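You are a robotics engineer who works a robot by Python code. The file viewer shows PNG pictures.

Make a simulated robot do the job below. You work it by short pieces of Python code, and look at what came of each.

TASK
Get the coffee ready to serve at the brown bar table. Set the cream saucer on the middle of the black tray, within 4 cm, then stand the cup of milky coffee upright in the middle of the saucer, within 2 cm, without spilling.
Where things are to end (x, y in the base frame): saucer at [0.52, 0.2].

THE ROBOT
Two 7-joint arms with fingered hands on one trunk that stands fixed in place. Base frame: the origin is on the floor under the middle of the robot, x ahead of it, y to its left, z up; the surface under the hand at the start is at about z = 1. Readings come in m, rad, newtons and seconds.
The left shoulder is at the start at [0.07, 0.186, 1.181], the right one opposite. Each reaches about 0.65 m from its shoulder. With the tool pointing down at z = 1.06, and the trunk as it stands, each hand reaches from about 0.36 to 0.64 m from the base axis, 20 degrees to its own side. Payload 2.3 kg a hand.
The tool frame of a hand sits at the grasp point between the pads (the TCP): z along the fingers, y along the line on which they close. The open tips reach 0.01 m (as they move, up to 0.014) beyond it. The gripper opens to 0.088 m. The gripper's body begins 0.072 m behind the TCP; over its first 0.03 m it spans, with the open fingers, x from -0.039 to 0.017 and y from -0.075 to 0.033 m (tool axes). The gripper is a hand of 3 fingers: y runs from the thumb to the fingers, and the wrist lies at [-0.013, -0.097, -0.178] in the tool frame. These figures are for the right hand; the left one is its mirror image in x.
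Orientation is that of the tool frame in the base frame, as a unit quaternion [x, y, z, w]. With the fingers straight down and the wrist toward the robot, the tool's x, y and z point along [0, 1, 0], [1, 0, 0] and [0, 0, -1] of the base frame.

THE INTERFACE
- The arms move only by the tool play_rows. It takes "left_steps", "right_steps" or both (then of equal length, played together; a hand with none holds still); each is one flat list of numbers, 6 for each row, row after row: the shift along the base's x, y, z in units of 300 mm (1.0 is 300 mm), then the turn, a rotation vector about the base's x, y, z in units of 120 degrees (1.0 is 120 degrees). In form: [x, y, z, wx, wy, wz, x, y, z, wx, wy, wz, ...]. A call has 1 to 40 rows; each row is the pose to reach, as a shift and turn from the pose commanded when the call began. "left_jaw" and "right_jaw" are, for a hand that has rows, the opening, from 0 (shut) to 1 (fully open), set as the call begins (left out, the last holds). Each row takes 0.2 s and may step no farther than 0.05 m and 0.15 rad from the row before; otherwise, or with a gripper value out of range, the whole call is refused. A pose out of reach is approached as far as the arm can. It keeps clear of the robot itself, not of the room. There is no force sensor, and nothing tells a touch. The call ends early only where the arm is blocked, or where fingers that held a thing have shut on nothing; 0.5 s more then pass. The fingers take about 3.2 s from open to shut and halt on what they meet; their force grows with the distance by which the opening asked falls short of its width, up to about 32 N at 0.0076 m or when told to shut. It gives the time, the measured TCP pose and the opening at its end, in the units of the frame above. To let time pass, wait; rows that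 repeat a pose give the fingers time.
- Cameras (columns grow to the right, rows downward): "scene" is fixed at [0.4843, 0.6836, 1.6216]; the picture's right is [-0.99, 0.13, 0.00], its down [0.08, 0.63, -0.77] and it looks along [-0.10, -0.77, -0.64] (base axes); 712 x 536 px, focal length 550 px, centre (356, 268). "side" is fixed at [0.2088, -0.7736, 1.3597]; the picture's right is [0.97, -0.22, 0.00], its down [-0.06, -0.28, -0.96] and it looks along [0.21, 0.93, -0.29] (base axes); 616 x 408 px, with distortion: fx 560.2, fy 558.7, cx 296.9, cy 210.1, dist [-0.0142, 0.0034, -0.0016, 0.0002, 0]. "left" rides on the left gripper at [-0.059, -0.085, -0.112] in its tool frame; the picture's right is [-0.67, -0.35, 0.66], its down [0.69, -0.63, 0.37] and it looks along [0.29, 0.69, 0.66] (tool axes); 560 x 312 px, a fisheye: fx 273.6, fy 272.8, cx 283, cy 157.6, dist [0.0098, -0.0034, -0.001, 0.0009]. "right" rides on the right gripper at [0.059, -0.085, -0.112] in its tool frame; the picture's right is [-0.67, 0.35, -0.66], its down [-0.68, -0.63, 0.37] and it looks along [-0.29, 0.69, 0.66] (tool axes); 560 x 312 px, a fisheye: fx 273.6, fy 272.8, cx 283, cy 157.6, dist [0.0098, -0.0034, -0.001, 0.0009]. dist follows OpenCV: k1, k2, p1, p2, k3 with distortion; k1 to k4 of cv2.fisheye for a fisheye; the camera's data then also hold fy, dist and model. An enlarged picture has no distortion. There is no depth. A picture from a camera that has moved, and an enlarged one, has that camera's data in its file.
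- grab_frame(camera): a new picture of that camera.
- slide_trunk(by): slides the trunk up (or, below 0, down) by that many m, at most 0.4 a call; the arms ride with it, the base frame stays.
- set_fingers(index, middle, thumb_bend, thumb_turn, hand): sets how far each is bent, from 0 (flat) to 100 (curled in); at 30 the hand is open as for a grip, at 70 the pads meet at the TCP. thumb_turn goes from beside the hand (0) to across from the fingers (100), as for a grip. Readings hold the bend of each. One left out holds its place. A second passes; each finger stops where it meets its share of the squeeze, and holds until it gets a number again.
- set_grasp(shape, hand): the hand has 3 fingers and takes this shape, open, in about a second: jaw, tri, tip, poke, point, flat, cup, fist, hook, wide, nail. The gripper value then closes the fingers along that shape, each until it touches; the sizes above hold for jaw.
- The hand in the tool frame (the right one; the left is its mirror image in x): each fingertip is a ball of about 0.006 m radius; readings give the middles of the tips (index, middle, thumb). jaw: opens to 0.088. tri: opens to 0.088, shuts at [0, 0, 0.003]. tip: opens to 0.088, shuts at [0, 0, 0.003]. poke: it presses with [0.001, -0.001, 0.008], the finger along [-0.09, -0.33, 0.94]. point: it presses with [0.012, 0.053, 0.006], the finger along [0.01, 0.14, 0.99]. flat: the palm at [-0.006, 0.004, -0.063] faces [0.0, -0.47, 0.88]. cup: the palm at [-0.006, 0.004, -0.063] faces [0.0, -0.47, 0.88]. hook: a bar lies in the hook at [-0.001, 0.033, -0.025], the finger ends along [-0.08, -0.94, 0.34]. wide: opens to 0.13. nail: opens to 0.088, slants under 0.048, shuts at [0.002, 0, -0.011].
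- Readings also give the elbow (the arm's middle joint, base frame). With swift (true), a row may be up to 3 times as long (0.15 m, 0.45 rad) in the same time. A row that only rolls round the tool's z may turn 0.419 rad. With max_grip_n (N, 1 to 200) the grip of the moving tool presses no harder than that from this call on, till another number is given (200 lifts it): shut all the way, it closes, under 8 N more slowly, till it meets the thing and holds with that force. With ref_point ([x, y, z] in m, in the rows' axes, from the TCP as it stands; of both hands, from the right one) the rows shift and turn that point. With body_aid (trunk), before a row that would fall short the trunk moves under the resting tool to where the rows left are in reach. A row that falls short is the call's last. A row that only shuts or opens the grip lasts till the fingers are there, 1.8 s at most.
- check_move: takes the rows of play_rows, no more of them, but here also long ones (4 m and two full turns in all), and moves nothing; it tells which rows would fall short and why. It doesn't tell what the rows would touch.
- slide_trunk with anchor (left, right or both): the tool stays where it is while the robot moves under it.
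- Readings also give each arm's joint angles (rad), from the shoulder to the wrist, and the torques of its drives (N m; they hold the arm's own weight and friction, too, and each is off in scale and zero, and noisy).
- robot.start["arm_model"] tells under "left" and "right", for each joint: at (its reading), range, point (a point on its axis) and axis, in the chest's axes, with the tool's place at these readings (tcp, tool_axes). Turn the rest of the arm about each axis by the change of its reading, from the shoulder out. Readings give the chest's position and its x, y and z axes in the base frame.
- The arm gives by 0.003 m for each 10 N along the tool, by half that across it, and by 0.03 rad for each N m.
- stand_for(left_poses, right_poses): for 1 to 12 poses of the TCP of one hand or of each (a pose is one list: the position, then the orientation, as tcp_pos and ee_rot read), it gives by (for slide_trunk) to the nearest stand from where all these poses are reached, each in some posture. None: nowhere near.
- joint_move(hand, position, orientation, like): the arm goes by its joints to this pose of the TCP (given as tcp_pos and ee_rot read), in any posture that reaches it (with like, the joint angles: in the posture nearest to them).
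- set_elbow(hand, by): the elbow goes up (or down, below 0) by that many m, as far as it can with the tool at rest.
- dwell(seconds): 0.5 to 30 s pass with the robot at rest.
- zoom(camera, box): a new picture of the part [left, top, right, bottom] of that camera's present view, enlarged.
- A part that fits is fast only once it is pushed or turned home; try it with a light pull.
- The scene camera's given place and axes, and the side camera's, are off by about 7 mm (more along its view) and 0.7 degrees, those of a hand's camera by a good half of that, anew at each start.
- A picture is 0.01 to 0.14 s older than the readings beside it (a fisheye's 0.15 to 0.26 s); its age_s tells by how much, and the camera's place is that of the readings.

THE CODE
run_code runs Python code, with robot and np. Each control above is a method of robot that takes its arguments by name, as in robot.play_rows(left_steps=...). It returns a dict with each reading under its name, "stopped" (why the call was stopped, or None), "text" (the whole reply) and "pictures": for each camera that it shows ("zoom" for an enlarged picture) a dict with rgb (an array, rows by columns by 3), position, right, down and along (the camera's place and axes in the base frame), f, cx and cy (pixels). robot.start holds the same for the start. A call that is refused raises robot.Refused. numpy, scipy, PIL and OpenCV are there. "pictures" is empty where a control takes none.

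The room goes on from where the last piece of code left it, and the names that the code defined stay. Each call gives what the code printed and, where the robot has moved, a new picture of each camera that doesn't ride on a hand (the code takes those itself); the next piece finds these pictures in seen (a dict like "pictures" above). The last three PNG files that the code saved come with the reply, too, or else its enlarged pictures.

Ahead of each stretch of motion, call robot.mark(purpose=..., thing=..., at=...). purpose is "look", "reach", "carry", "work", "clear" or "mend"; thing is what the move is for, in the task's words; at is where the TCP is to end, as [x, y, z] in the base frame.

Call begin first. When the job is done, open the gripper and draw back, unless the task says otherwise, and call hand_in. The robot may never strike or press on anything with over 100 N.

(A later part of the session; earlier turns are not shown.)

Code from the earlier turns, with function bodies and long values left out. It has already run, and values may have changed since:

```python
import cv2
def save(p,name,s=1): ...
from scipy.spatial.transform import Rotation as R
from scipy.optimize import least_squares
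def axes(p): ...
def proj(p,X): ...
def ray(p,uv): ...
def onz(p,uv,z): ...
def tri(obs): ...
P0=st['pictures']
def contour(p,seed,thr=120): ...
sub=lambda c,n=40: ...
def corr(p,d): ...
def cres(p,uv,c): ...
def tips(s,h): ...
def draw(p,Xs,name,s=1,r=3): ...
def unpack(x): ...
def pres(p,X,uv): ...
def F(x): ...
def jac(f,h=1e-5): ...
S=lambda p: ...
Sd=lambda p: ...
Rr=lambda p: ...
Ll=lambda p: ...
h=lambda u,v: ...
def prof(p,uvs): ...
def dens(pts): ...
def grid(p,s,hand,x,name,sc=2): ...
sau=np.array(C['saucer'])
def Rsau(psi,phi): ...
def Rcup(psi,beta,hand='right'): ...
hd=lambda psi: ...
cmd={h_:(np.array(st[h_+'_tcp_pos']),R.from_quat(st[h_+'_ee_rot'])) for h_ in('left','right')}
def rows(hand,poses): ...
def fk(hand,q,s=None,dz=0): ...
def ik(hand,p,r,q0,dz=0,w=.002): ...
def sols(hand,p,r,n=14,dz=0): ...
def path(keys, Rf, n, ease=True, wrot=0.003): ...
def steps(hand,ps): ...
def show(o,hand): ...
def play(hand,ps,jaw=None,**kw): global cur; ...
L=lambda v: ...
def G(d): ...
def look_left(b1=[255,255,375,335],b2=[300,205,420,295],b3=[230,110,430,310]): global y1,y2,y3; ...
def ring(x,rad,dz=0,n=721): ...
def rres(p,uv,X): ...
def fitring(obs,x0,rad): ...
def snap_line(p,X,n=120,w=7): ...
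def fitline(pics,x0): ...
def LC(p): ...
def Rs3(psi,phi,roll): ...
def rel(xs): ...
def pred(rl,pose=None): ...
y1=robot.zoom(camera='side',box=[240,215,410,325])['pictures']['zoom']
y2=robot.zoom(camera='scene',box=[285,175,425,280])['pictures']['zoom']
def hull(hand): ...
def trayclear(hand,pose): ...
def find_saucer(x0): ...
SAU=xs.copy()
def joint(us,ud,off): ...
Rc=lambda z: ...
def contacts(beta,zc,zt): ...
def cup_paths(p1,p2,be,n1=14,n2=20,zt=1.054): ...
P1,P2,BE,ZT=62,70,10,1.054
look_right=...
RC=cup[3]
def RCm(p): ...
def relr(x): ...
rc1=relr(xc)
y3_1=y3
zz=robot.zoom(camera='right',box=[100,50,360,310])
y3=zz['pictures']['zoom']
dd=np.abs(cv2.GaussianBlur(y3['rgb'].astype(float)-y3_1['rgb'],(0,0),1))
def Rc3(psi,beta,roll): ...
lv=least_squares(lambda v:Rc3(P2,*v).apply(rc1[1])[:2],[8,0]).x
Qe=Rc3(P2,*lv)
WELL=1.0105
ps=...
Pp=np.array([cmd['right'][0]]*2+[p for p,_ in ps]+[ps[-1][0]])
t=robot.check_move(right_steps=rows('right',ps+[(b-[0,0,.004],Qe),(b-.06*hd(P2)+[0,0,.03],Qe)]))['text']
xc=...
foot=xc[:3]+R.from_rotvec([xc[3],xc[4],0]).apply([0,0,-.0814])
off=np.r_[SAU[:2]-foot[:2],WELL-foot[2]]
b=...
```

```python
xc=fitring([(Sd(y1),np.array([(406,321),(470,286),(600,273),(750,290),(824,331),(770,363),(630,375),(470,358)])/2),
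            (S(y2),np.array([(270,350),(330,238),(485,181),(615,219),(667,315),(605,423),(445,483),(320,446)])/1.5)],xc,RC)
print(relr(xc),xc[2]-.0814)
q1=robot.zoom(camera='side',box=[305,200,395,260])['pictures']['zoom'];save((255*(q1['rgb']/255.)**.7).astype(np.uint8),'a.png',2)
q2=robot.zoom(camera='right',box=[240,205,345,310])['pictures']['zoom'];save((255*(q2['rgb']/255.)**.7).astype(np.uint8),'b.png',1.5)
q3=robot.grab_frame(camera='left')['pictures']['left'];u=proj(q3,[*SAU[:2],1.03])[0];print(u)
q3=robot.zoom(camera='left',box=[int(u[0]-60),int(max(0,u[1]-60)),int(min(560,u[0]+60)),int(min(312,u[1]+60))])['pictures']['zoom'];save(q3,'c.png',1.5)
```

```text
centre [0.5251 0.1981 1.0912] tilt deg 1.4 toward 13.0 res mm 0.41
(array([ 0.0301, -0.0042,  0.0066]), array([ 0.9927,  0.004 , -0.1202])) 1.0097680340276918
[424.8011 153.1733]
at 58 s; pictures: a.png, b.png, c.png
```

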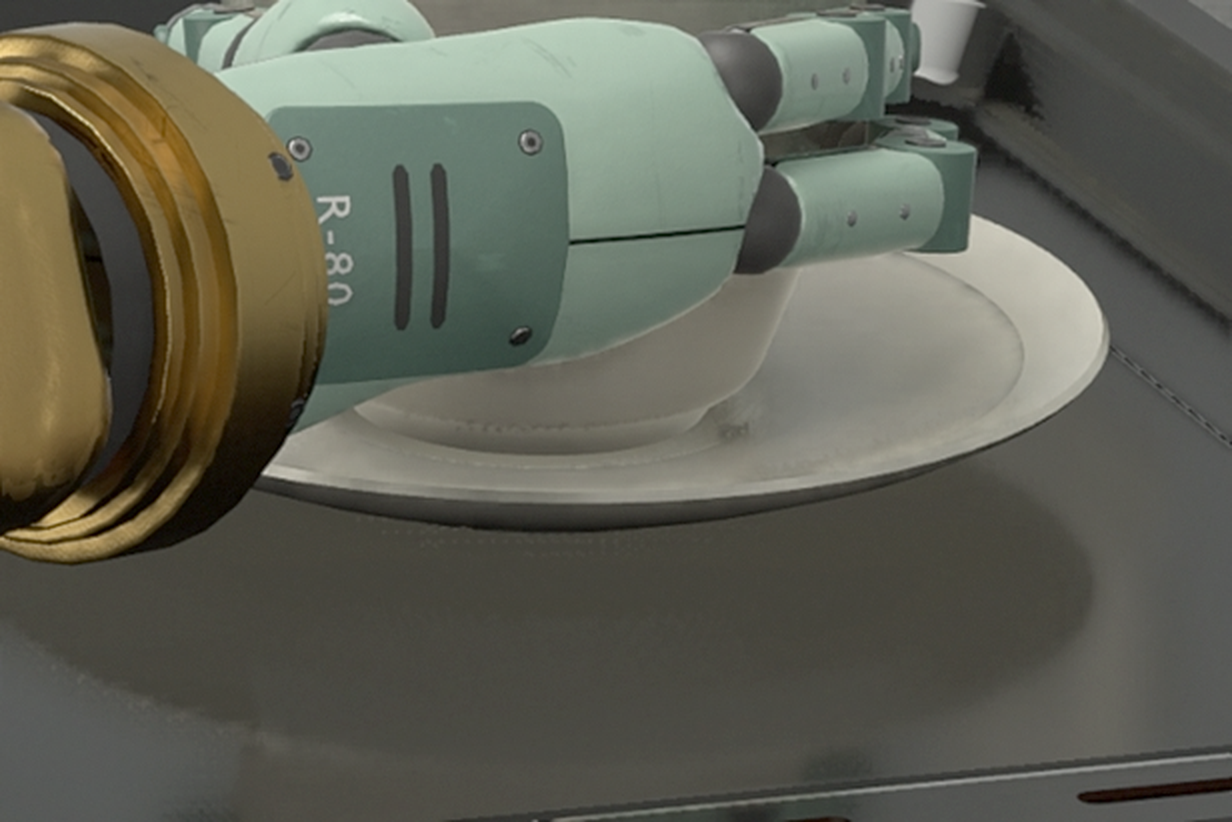

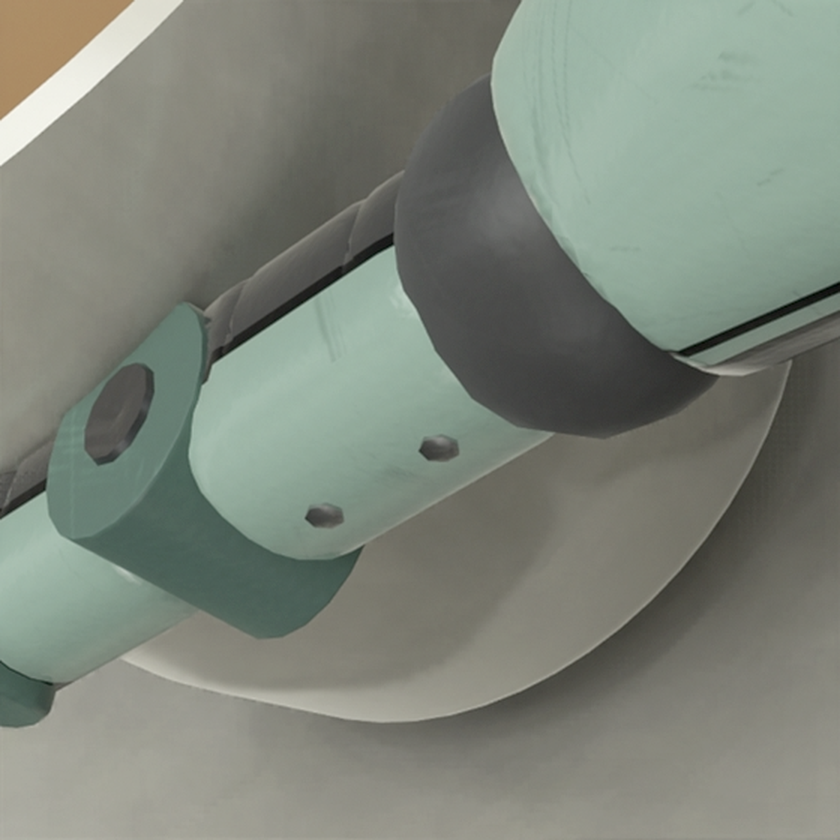

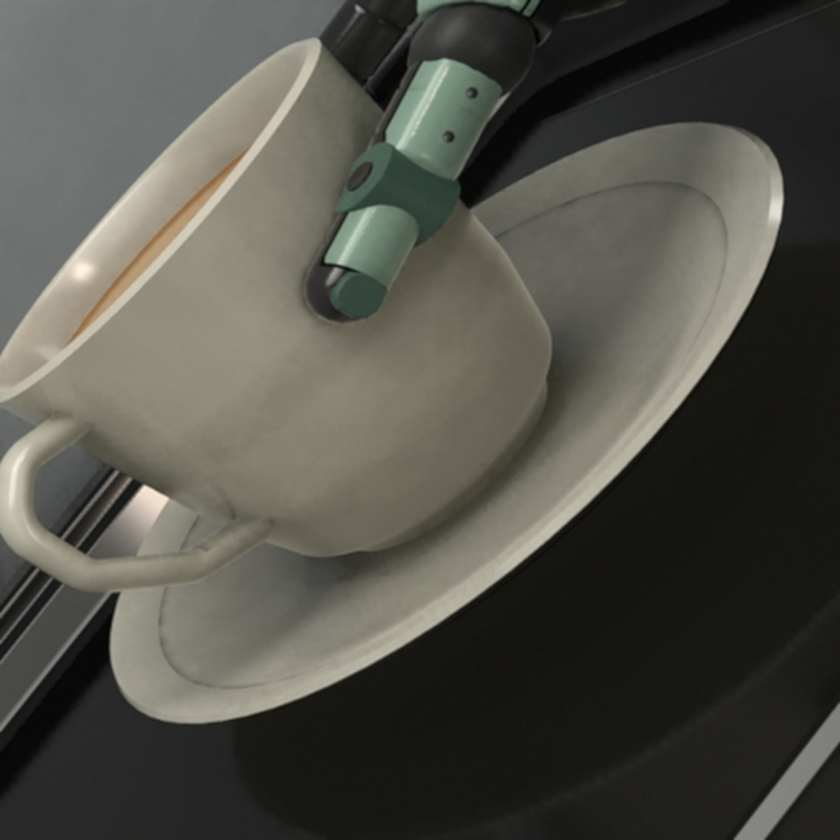

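```python
p0=cmd['right'][0];y3_2=y3
o=play('right',[(p0+[.0005,.0003,-.0013],Qe),(p0+[.001,.0005,-.0025],Qe)])
look_right([270,150,420,250],[195,290,395,440])
save(((y3['rgb'].astype(int)+y3_2['rgb'])//2).astype(np.uint8),'c.png',1.5)
```

```text
stopped None t 58.8
tcp_pos [0.5227, 0.1864, 1.0618]
opening 0.0794
bend [36.0, 38.0, 32.0, 98.0]
fingertips [[0.0038, 0.0433, 0.0041], [-0.0097, 0.0408, 0.0041], [0.0005, -0.0478, 0.0018]]
joint angles [1.45, -0.122, 1.23, 1.164, -0.199, 0.749, 0.325]
joint torques [5.99, -0.47, 2.21, -0.22, -0.54, 0.3, 0.15]
elbow [0.2909, -0.1328, 1.1464]
pos err [-0.0033 -0.001   0.0021] rot err [ 0.0029 -0.0001 -0.0048] chest [0.0042, 0.0034, 1.1807]
tips [[0.5649 0.1757 1.0643]
 [0.5618 0.1749 1.0509]
 [0.4785 0.2047 1.0629]]
at 59 s; pictures: scene, side, a.png, b.png, c.png
```

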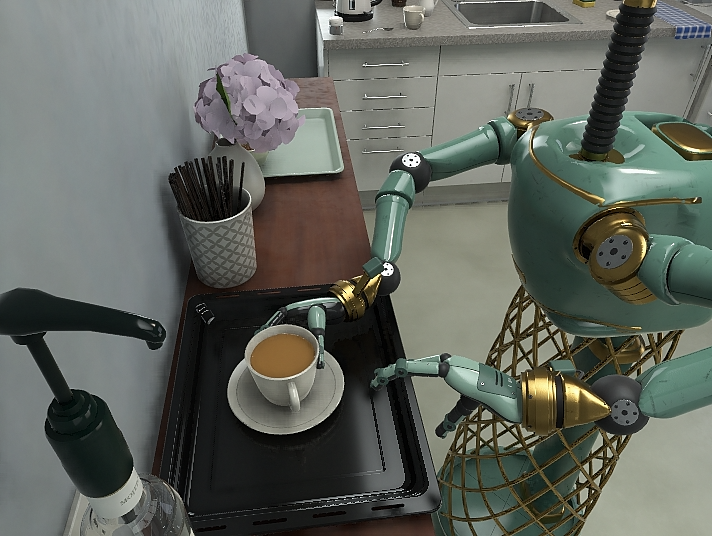

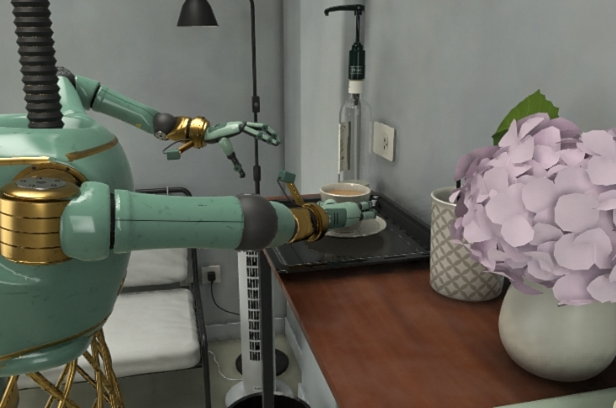

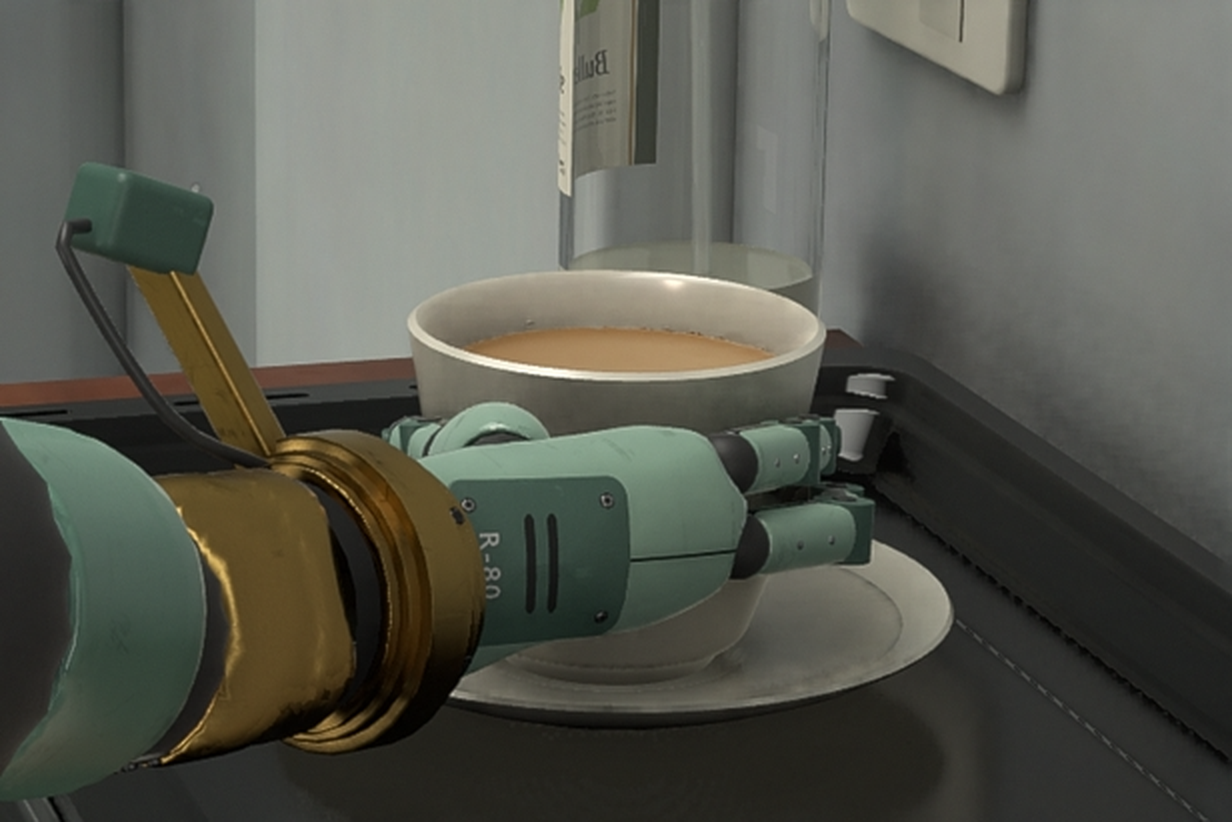

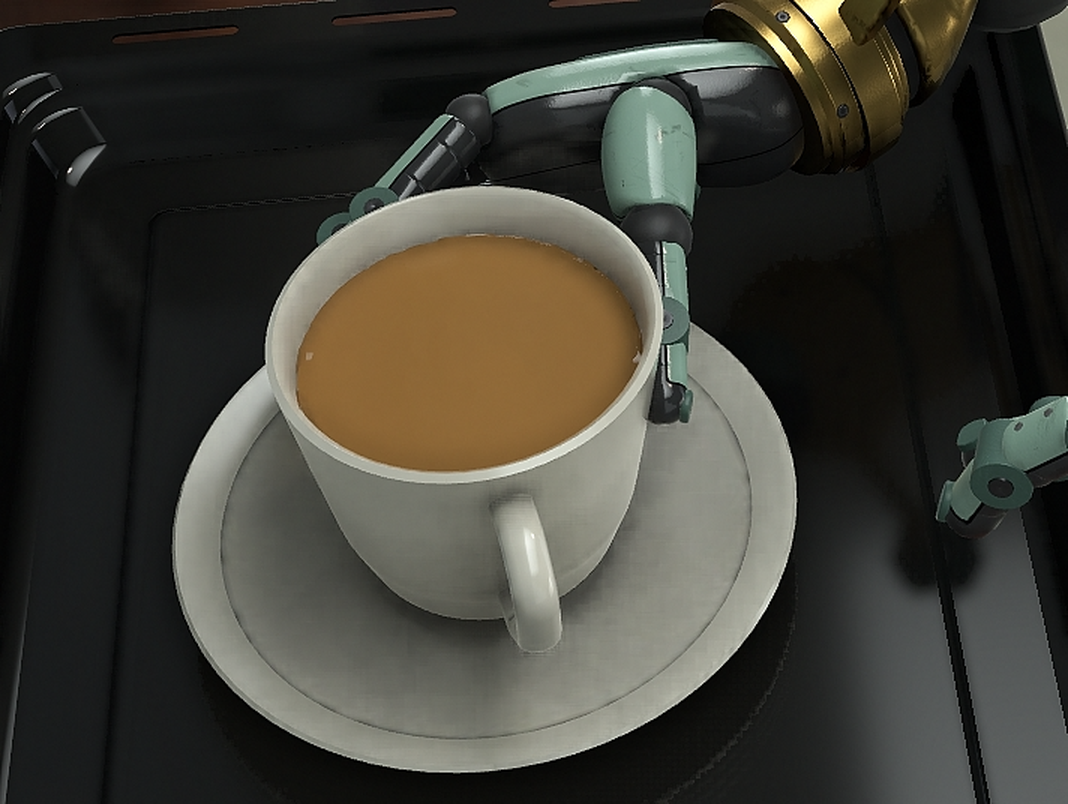

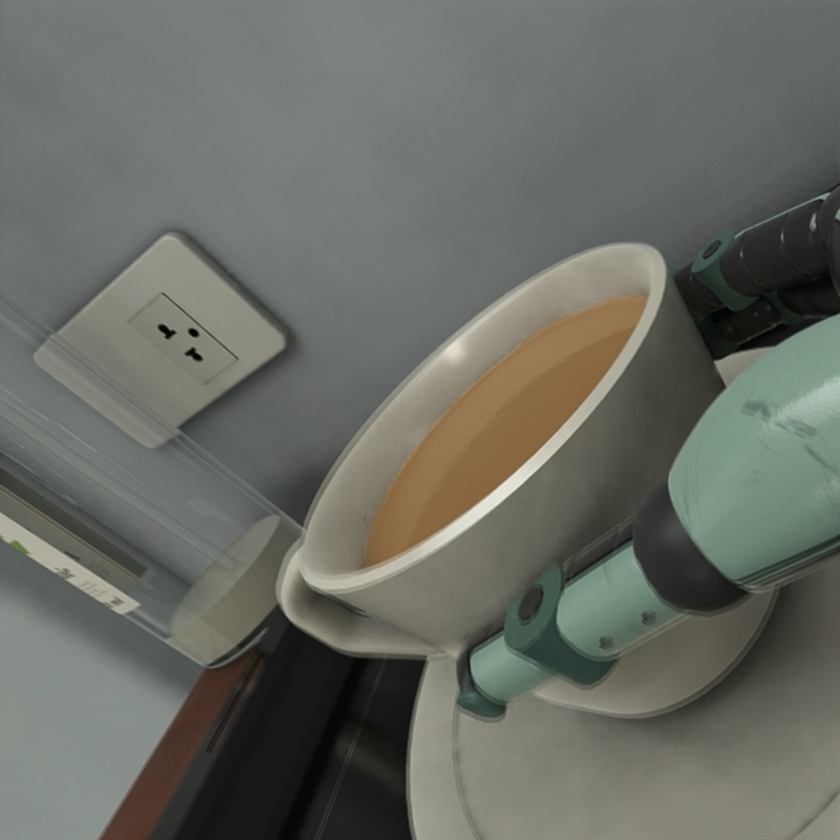

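```python
p0=cmd['right'][0]
ps=path([[*p0,P2,*lv],[*(p0-.05*hd(P2)+[0,0,.012]),P2,*lv],[.44,.04,1.13,65,14,0]],Rc3,9,ease=.35,wrot=.001)
print(steps('right',ps),[trayclear('right',q) for q in ps])
t=robot.check_move(right_steps=rows('right',ps))['text'];print(t)
if t.startswith('every'):
    robot.mark(purpose='clear',thing='cup of milky coffee',at=L(ps[-1][0]))
    o=play('right',[(p0,Qe)],jaw=1)
    if o['right_opening']>.10: o=play('right',ps)
    y1=robot.zoom(camera='side',box=[270,150,420,250])['pictures']['zoom'];y2=robot.zoom(camera='scene',box=[195,290,395,440])['pictures']['zoom']
    q3=robot.zoom(camera='left',box=[345,80,485,220])['pictures']['zoom']
    save(y1,'a.png',2);save(y2,'b.png',1.5);save(q3,'c.png',1.5)
```

```text
(np.float64(0.02793931120459296), 0.03809814023704304) [0.0187, 0.0193, 0.0206, 0.0247, 0.0368, 0.053, 0.0716, 0.0866, 0.0925]
every row is in reach
right fingertips at the last pose, as now bent (base frame): [[0.479, 0.027, 1.133], [0.476, 0.024, 1.119], [0.396, 0.062, 1.129]]
stopped None t 60.8
tcp_pos [0.5238, 0.1865, 1.0598]
opening 0.1292
bend [13.0, 16.0, 0.0, 100.0]
fingertips [[0.0048, 0.0702, -0.0117], [-0.0091, 0.0697, -0.0111], [-0.0002, -0.0712, -0.0137]]
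joint angles [1.449, -0.122, 1.23, 1.157, -0.201, 0.744, 0.328]
joint torques [6.24, 0.03, 1.85, 0.02, -0.43, 0.27, -0.02]
elbow [0.2878, -0.1363, 1.148]
pos err [-0.0022 -0.0009  0.0001] rot err [ 0.0054  0.0016 -0.0027] chest [0.0039, 0.0034, 1.1807]
tips [[0.586  0.152  1.0647]
 [0.5849 0.1511 1.0508]
 [0.4523 0.1982 1.0628]]
stopped None t 63.8
tcp_pos [0.4381, 0.0406, 1.1317]
opening 0.1292
bend [13.0, 15.0, 0.0, 100.0]
fingertips [[0.0048, 0.0702, -0.0117], [-0.0095, 0.0713, -0.0112], [-0.0002, -0.0712, -0.0137]]
joint angles [1.841, 0.525, 1.206, 2.26, 0.119, 1.173, 0.124]
joint torques [4.62, -0.33, 2.25, -0.24, -0.53, 0.27, -0.03]
elbow [0.2751, -0.282, 1.2291]
pos err [-0.0019  0.0006  0.0017] rot err [0.0007 0.0034 0.0012] chest [0.0044, 0.0013, 1.1819]
tips [[ 0.4975  0.0018  1.139 ]
 [ 0.4972 -0.0014  1.125 ]
 [ 0.3679  0.0585  1.1351]]
at 64 s; pictures: scene, side, a.png, b.png, c.png
```

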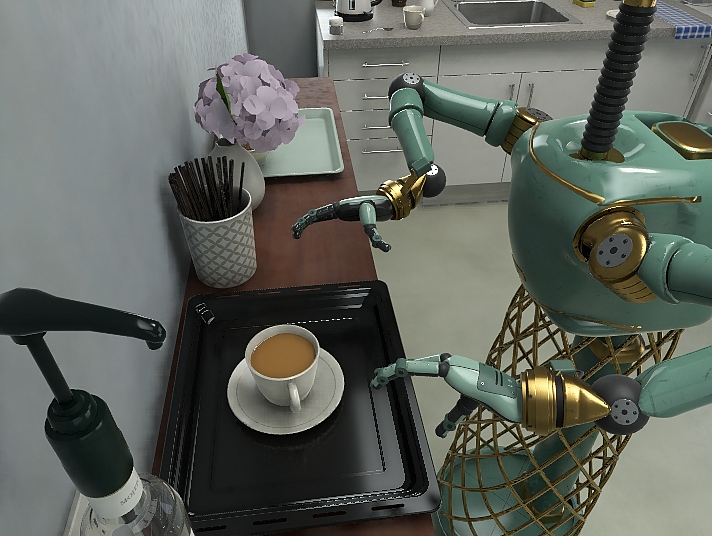

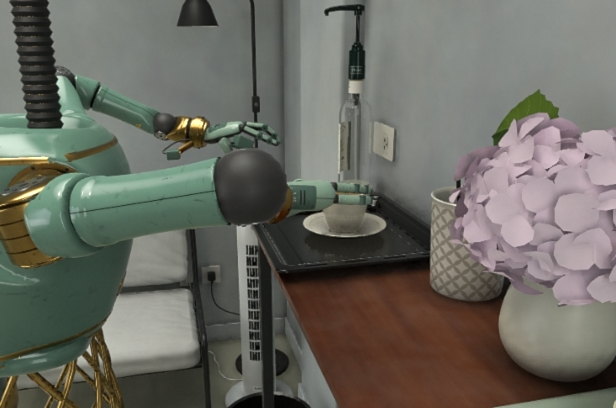

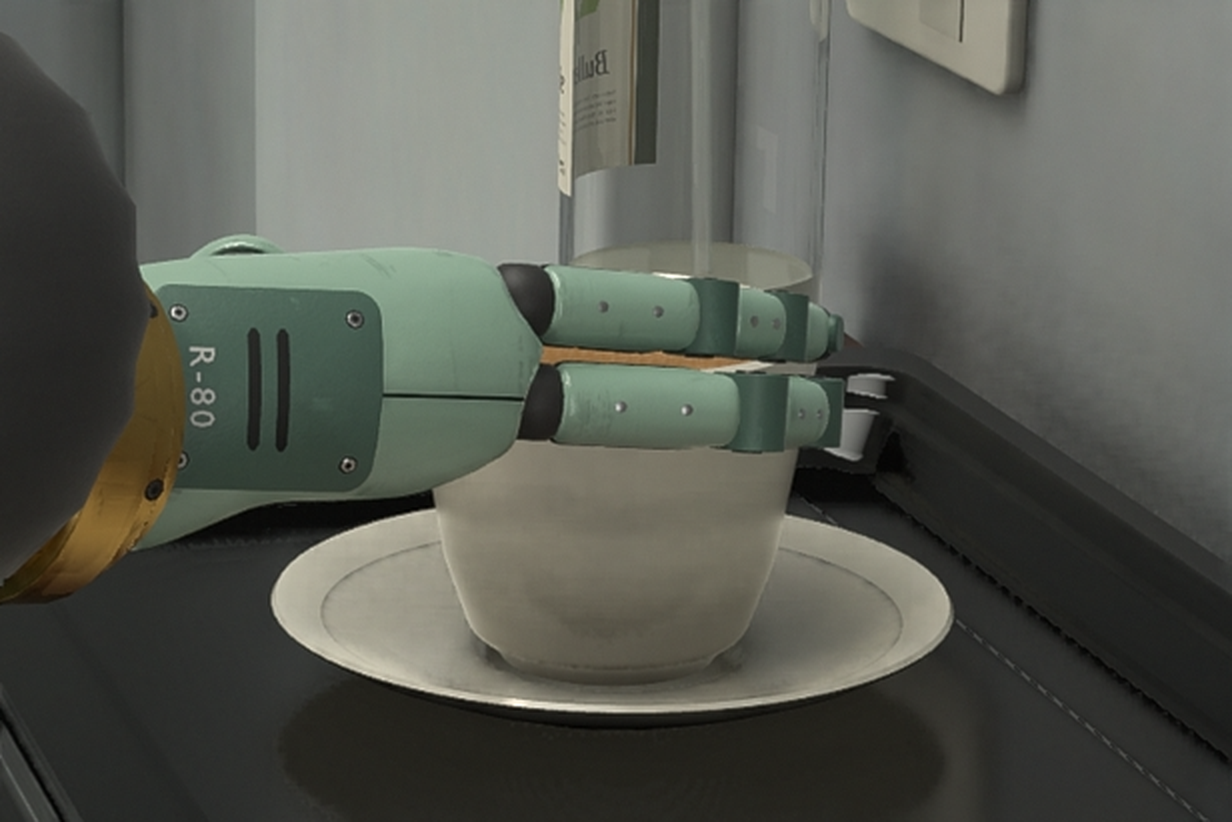

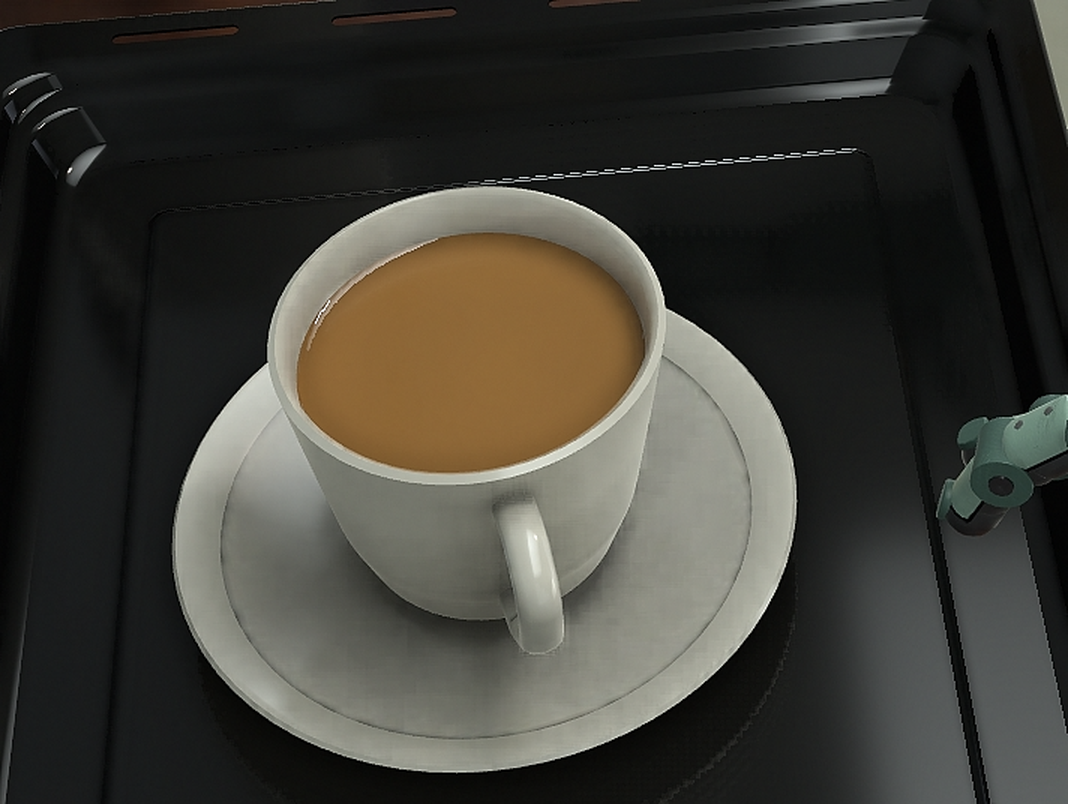

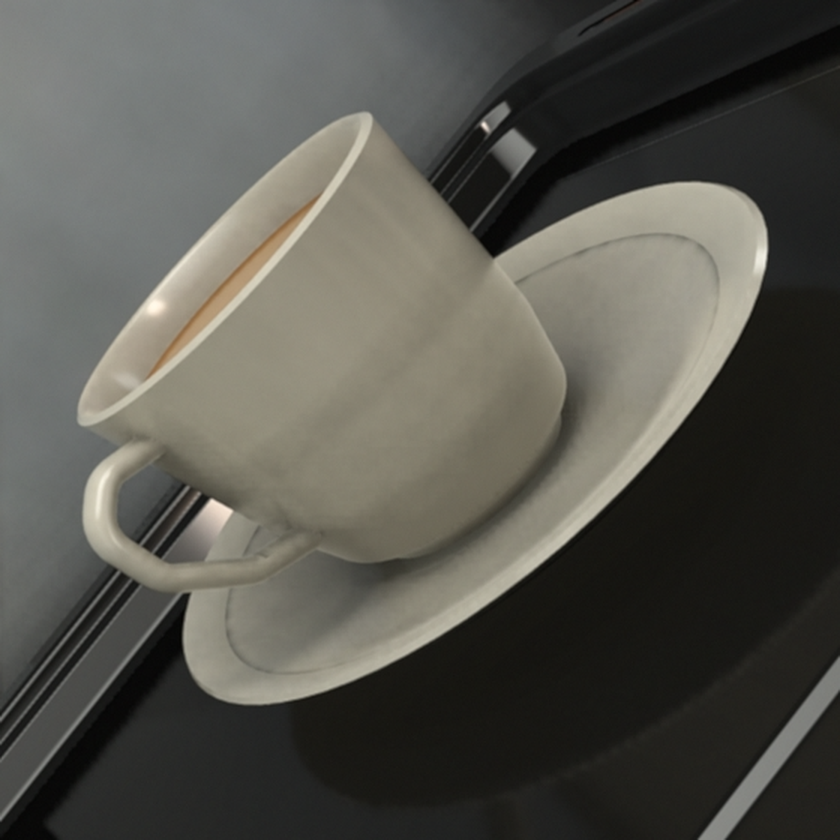

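```python
xe=fitring([(Sd(y1),np.array([(271,598),(400,514),(953,610),(850,530),(600,712),(400,685),(820,688)])/2),
            (S(y2),np.array([(173,540),(797,500),(460,773),(250,697),(700,683),(215,424),(740,369)])/1.5)],SAU,sau[3])
uv=np.array([(267,352),(327,241),(482,186),(613,223),(665,318),(603,425),(443,485),(318,448)])/1.5
f=lambda v:rres(S(y2),uv,ring(np.r_[v,1.0907,0,0],RC))*1000
r=least_squares(f,SAU[:2],jac=jac(f));print('cup',r.x,np.abs(r.fun).mean(),'cup-saucer',np.linalg.norm(r.x-xe[:2]),'saucer-goal',np.linalg.norm(xe[:2]-[.52,.2]))
now=robot.grab_frame(camera='scene')['pictures']['scene']
save(((now['rgb'].astype(int)+P0['scene']['rgb'])//2).astype(np.uint8),'a.png',2)
```

```text
centre [0.5256 0.1992 1.025 ] tilt deg 0.6 toward -125.0 res mm 0.61
cup [0.5251 0.1988] 0.372893548286799 cup-saucer 0.0006195481977780543 saucer-goal 0.005659367836809478
at 64 s; pictures: a.png
```

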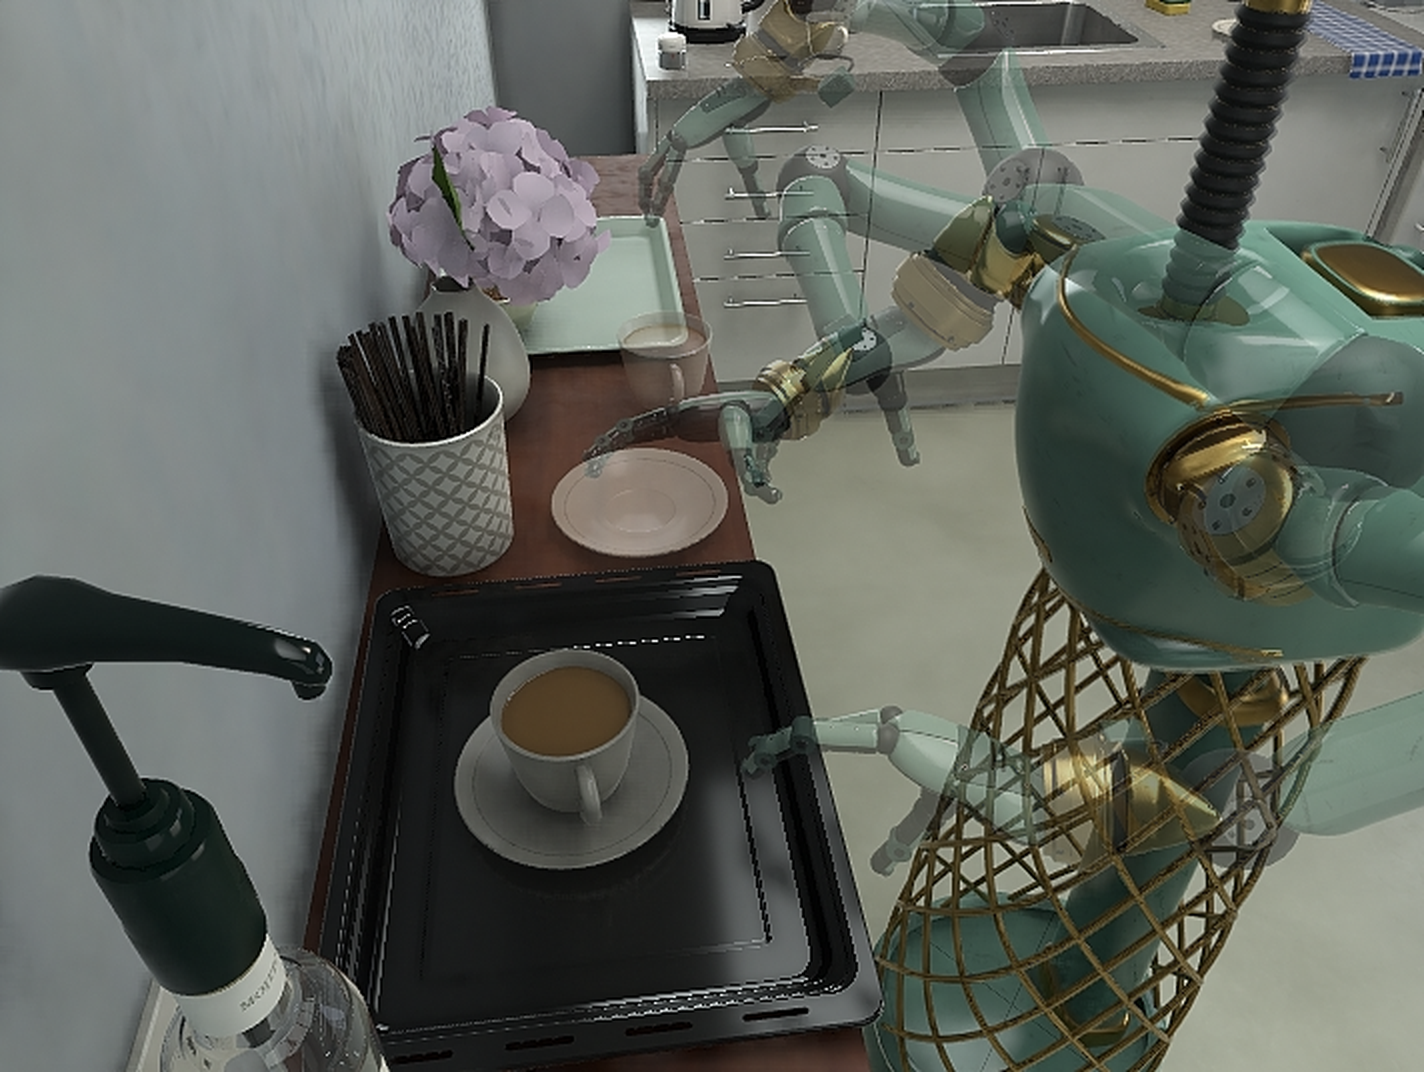

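Request:
hand_in()

```text
Handed in.
```

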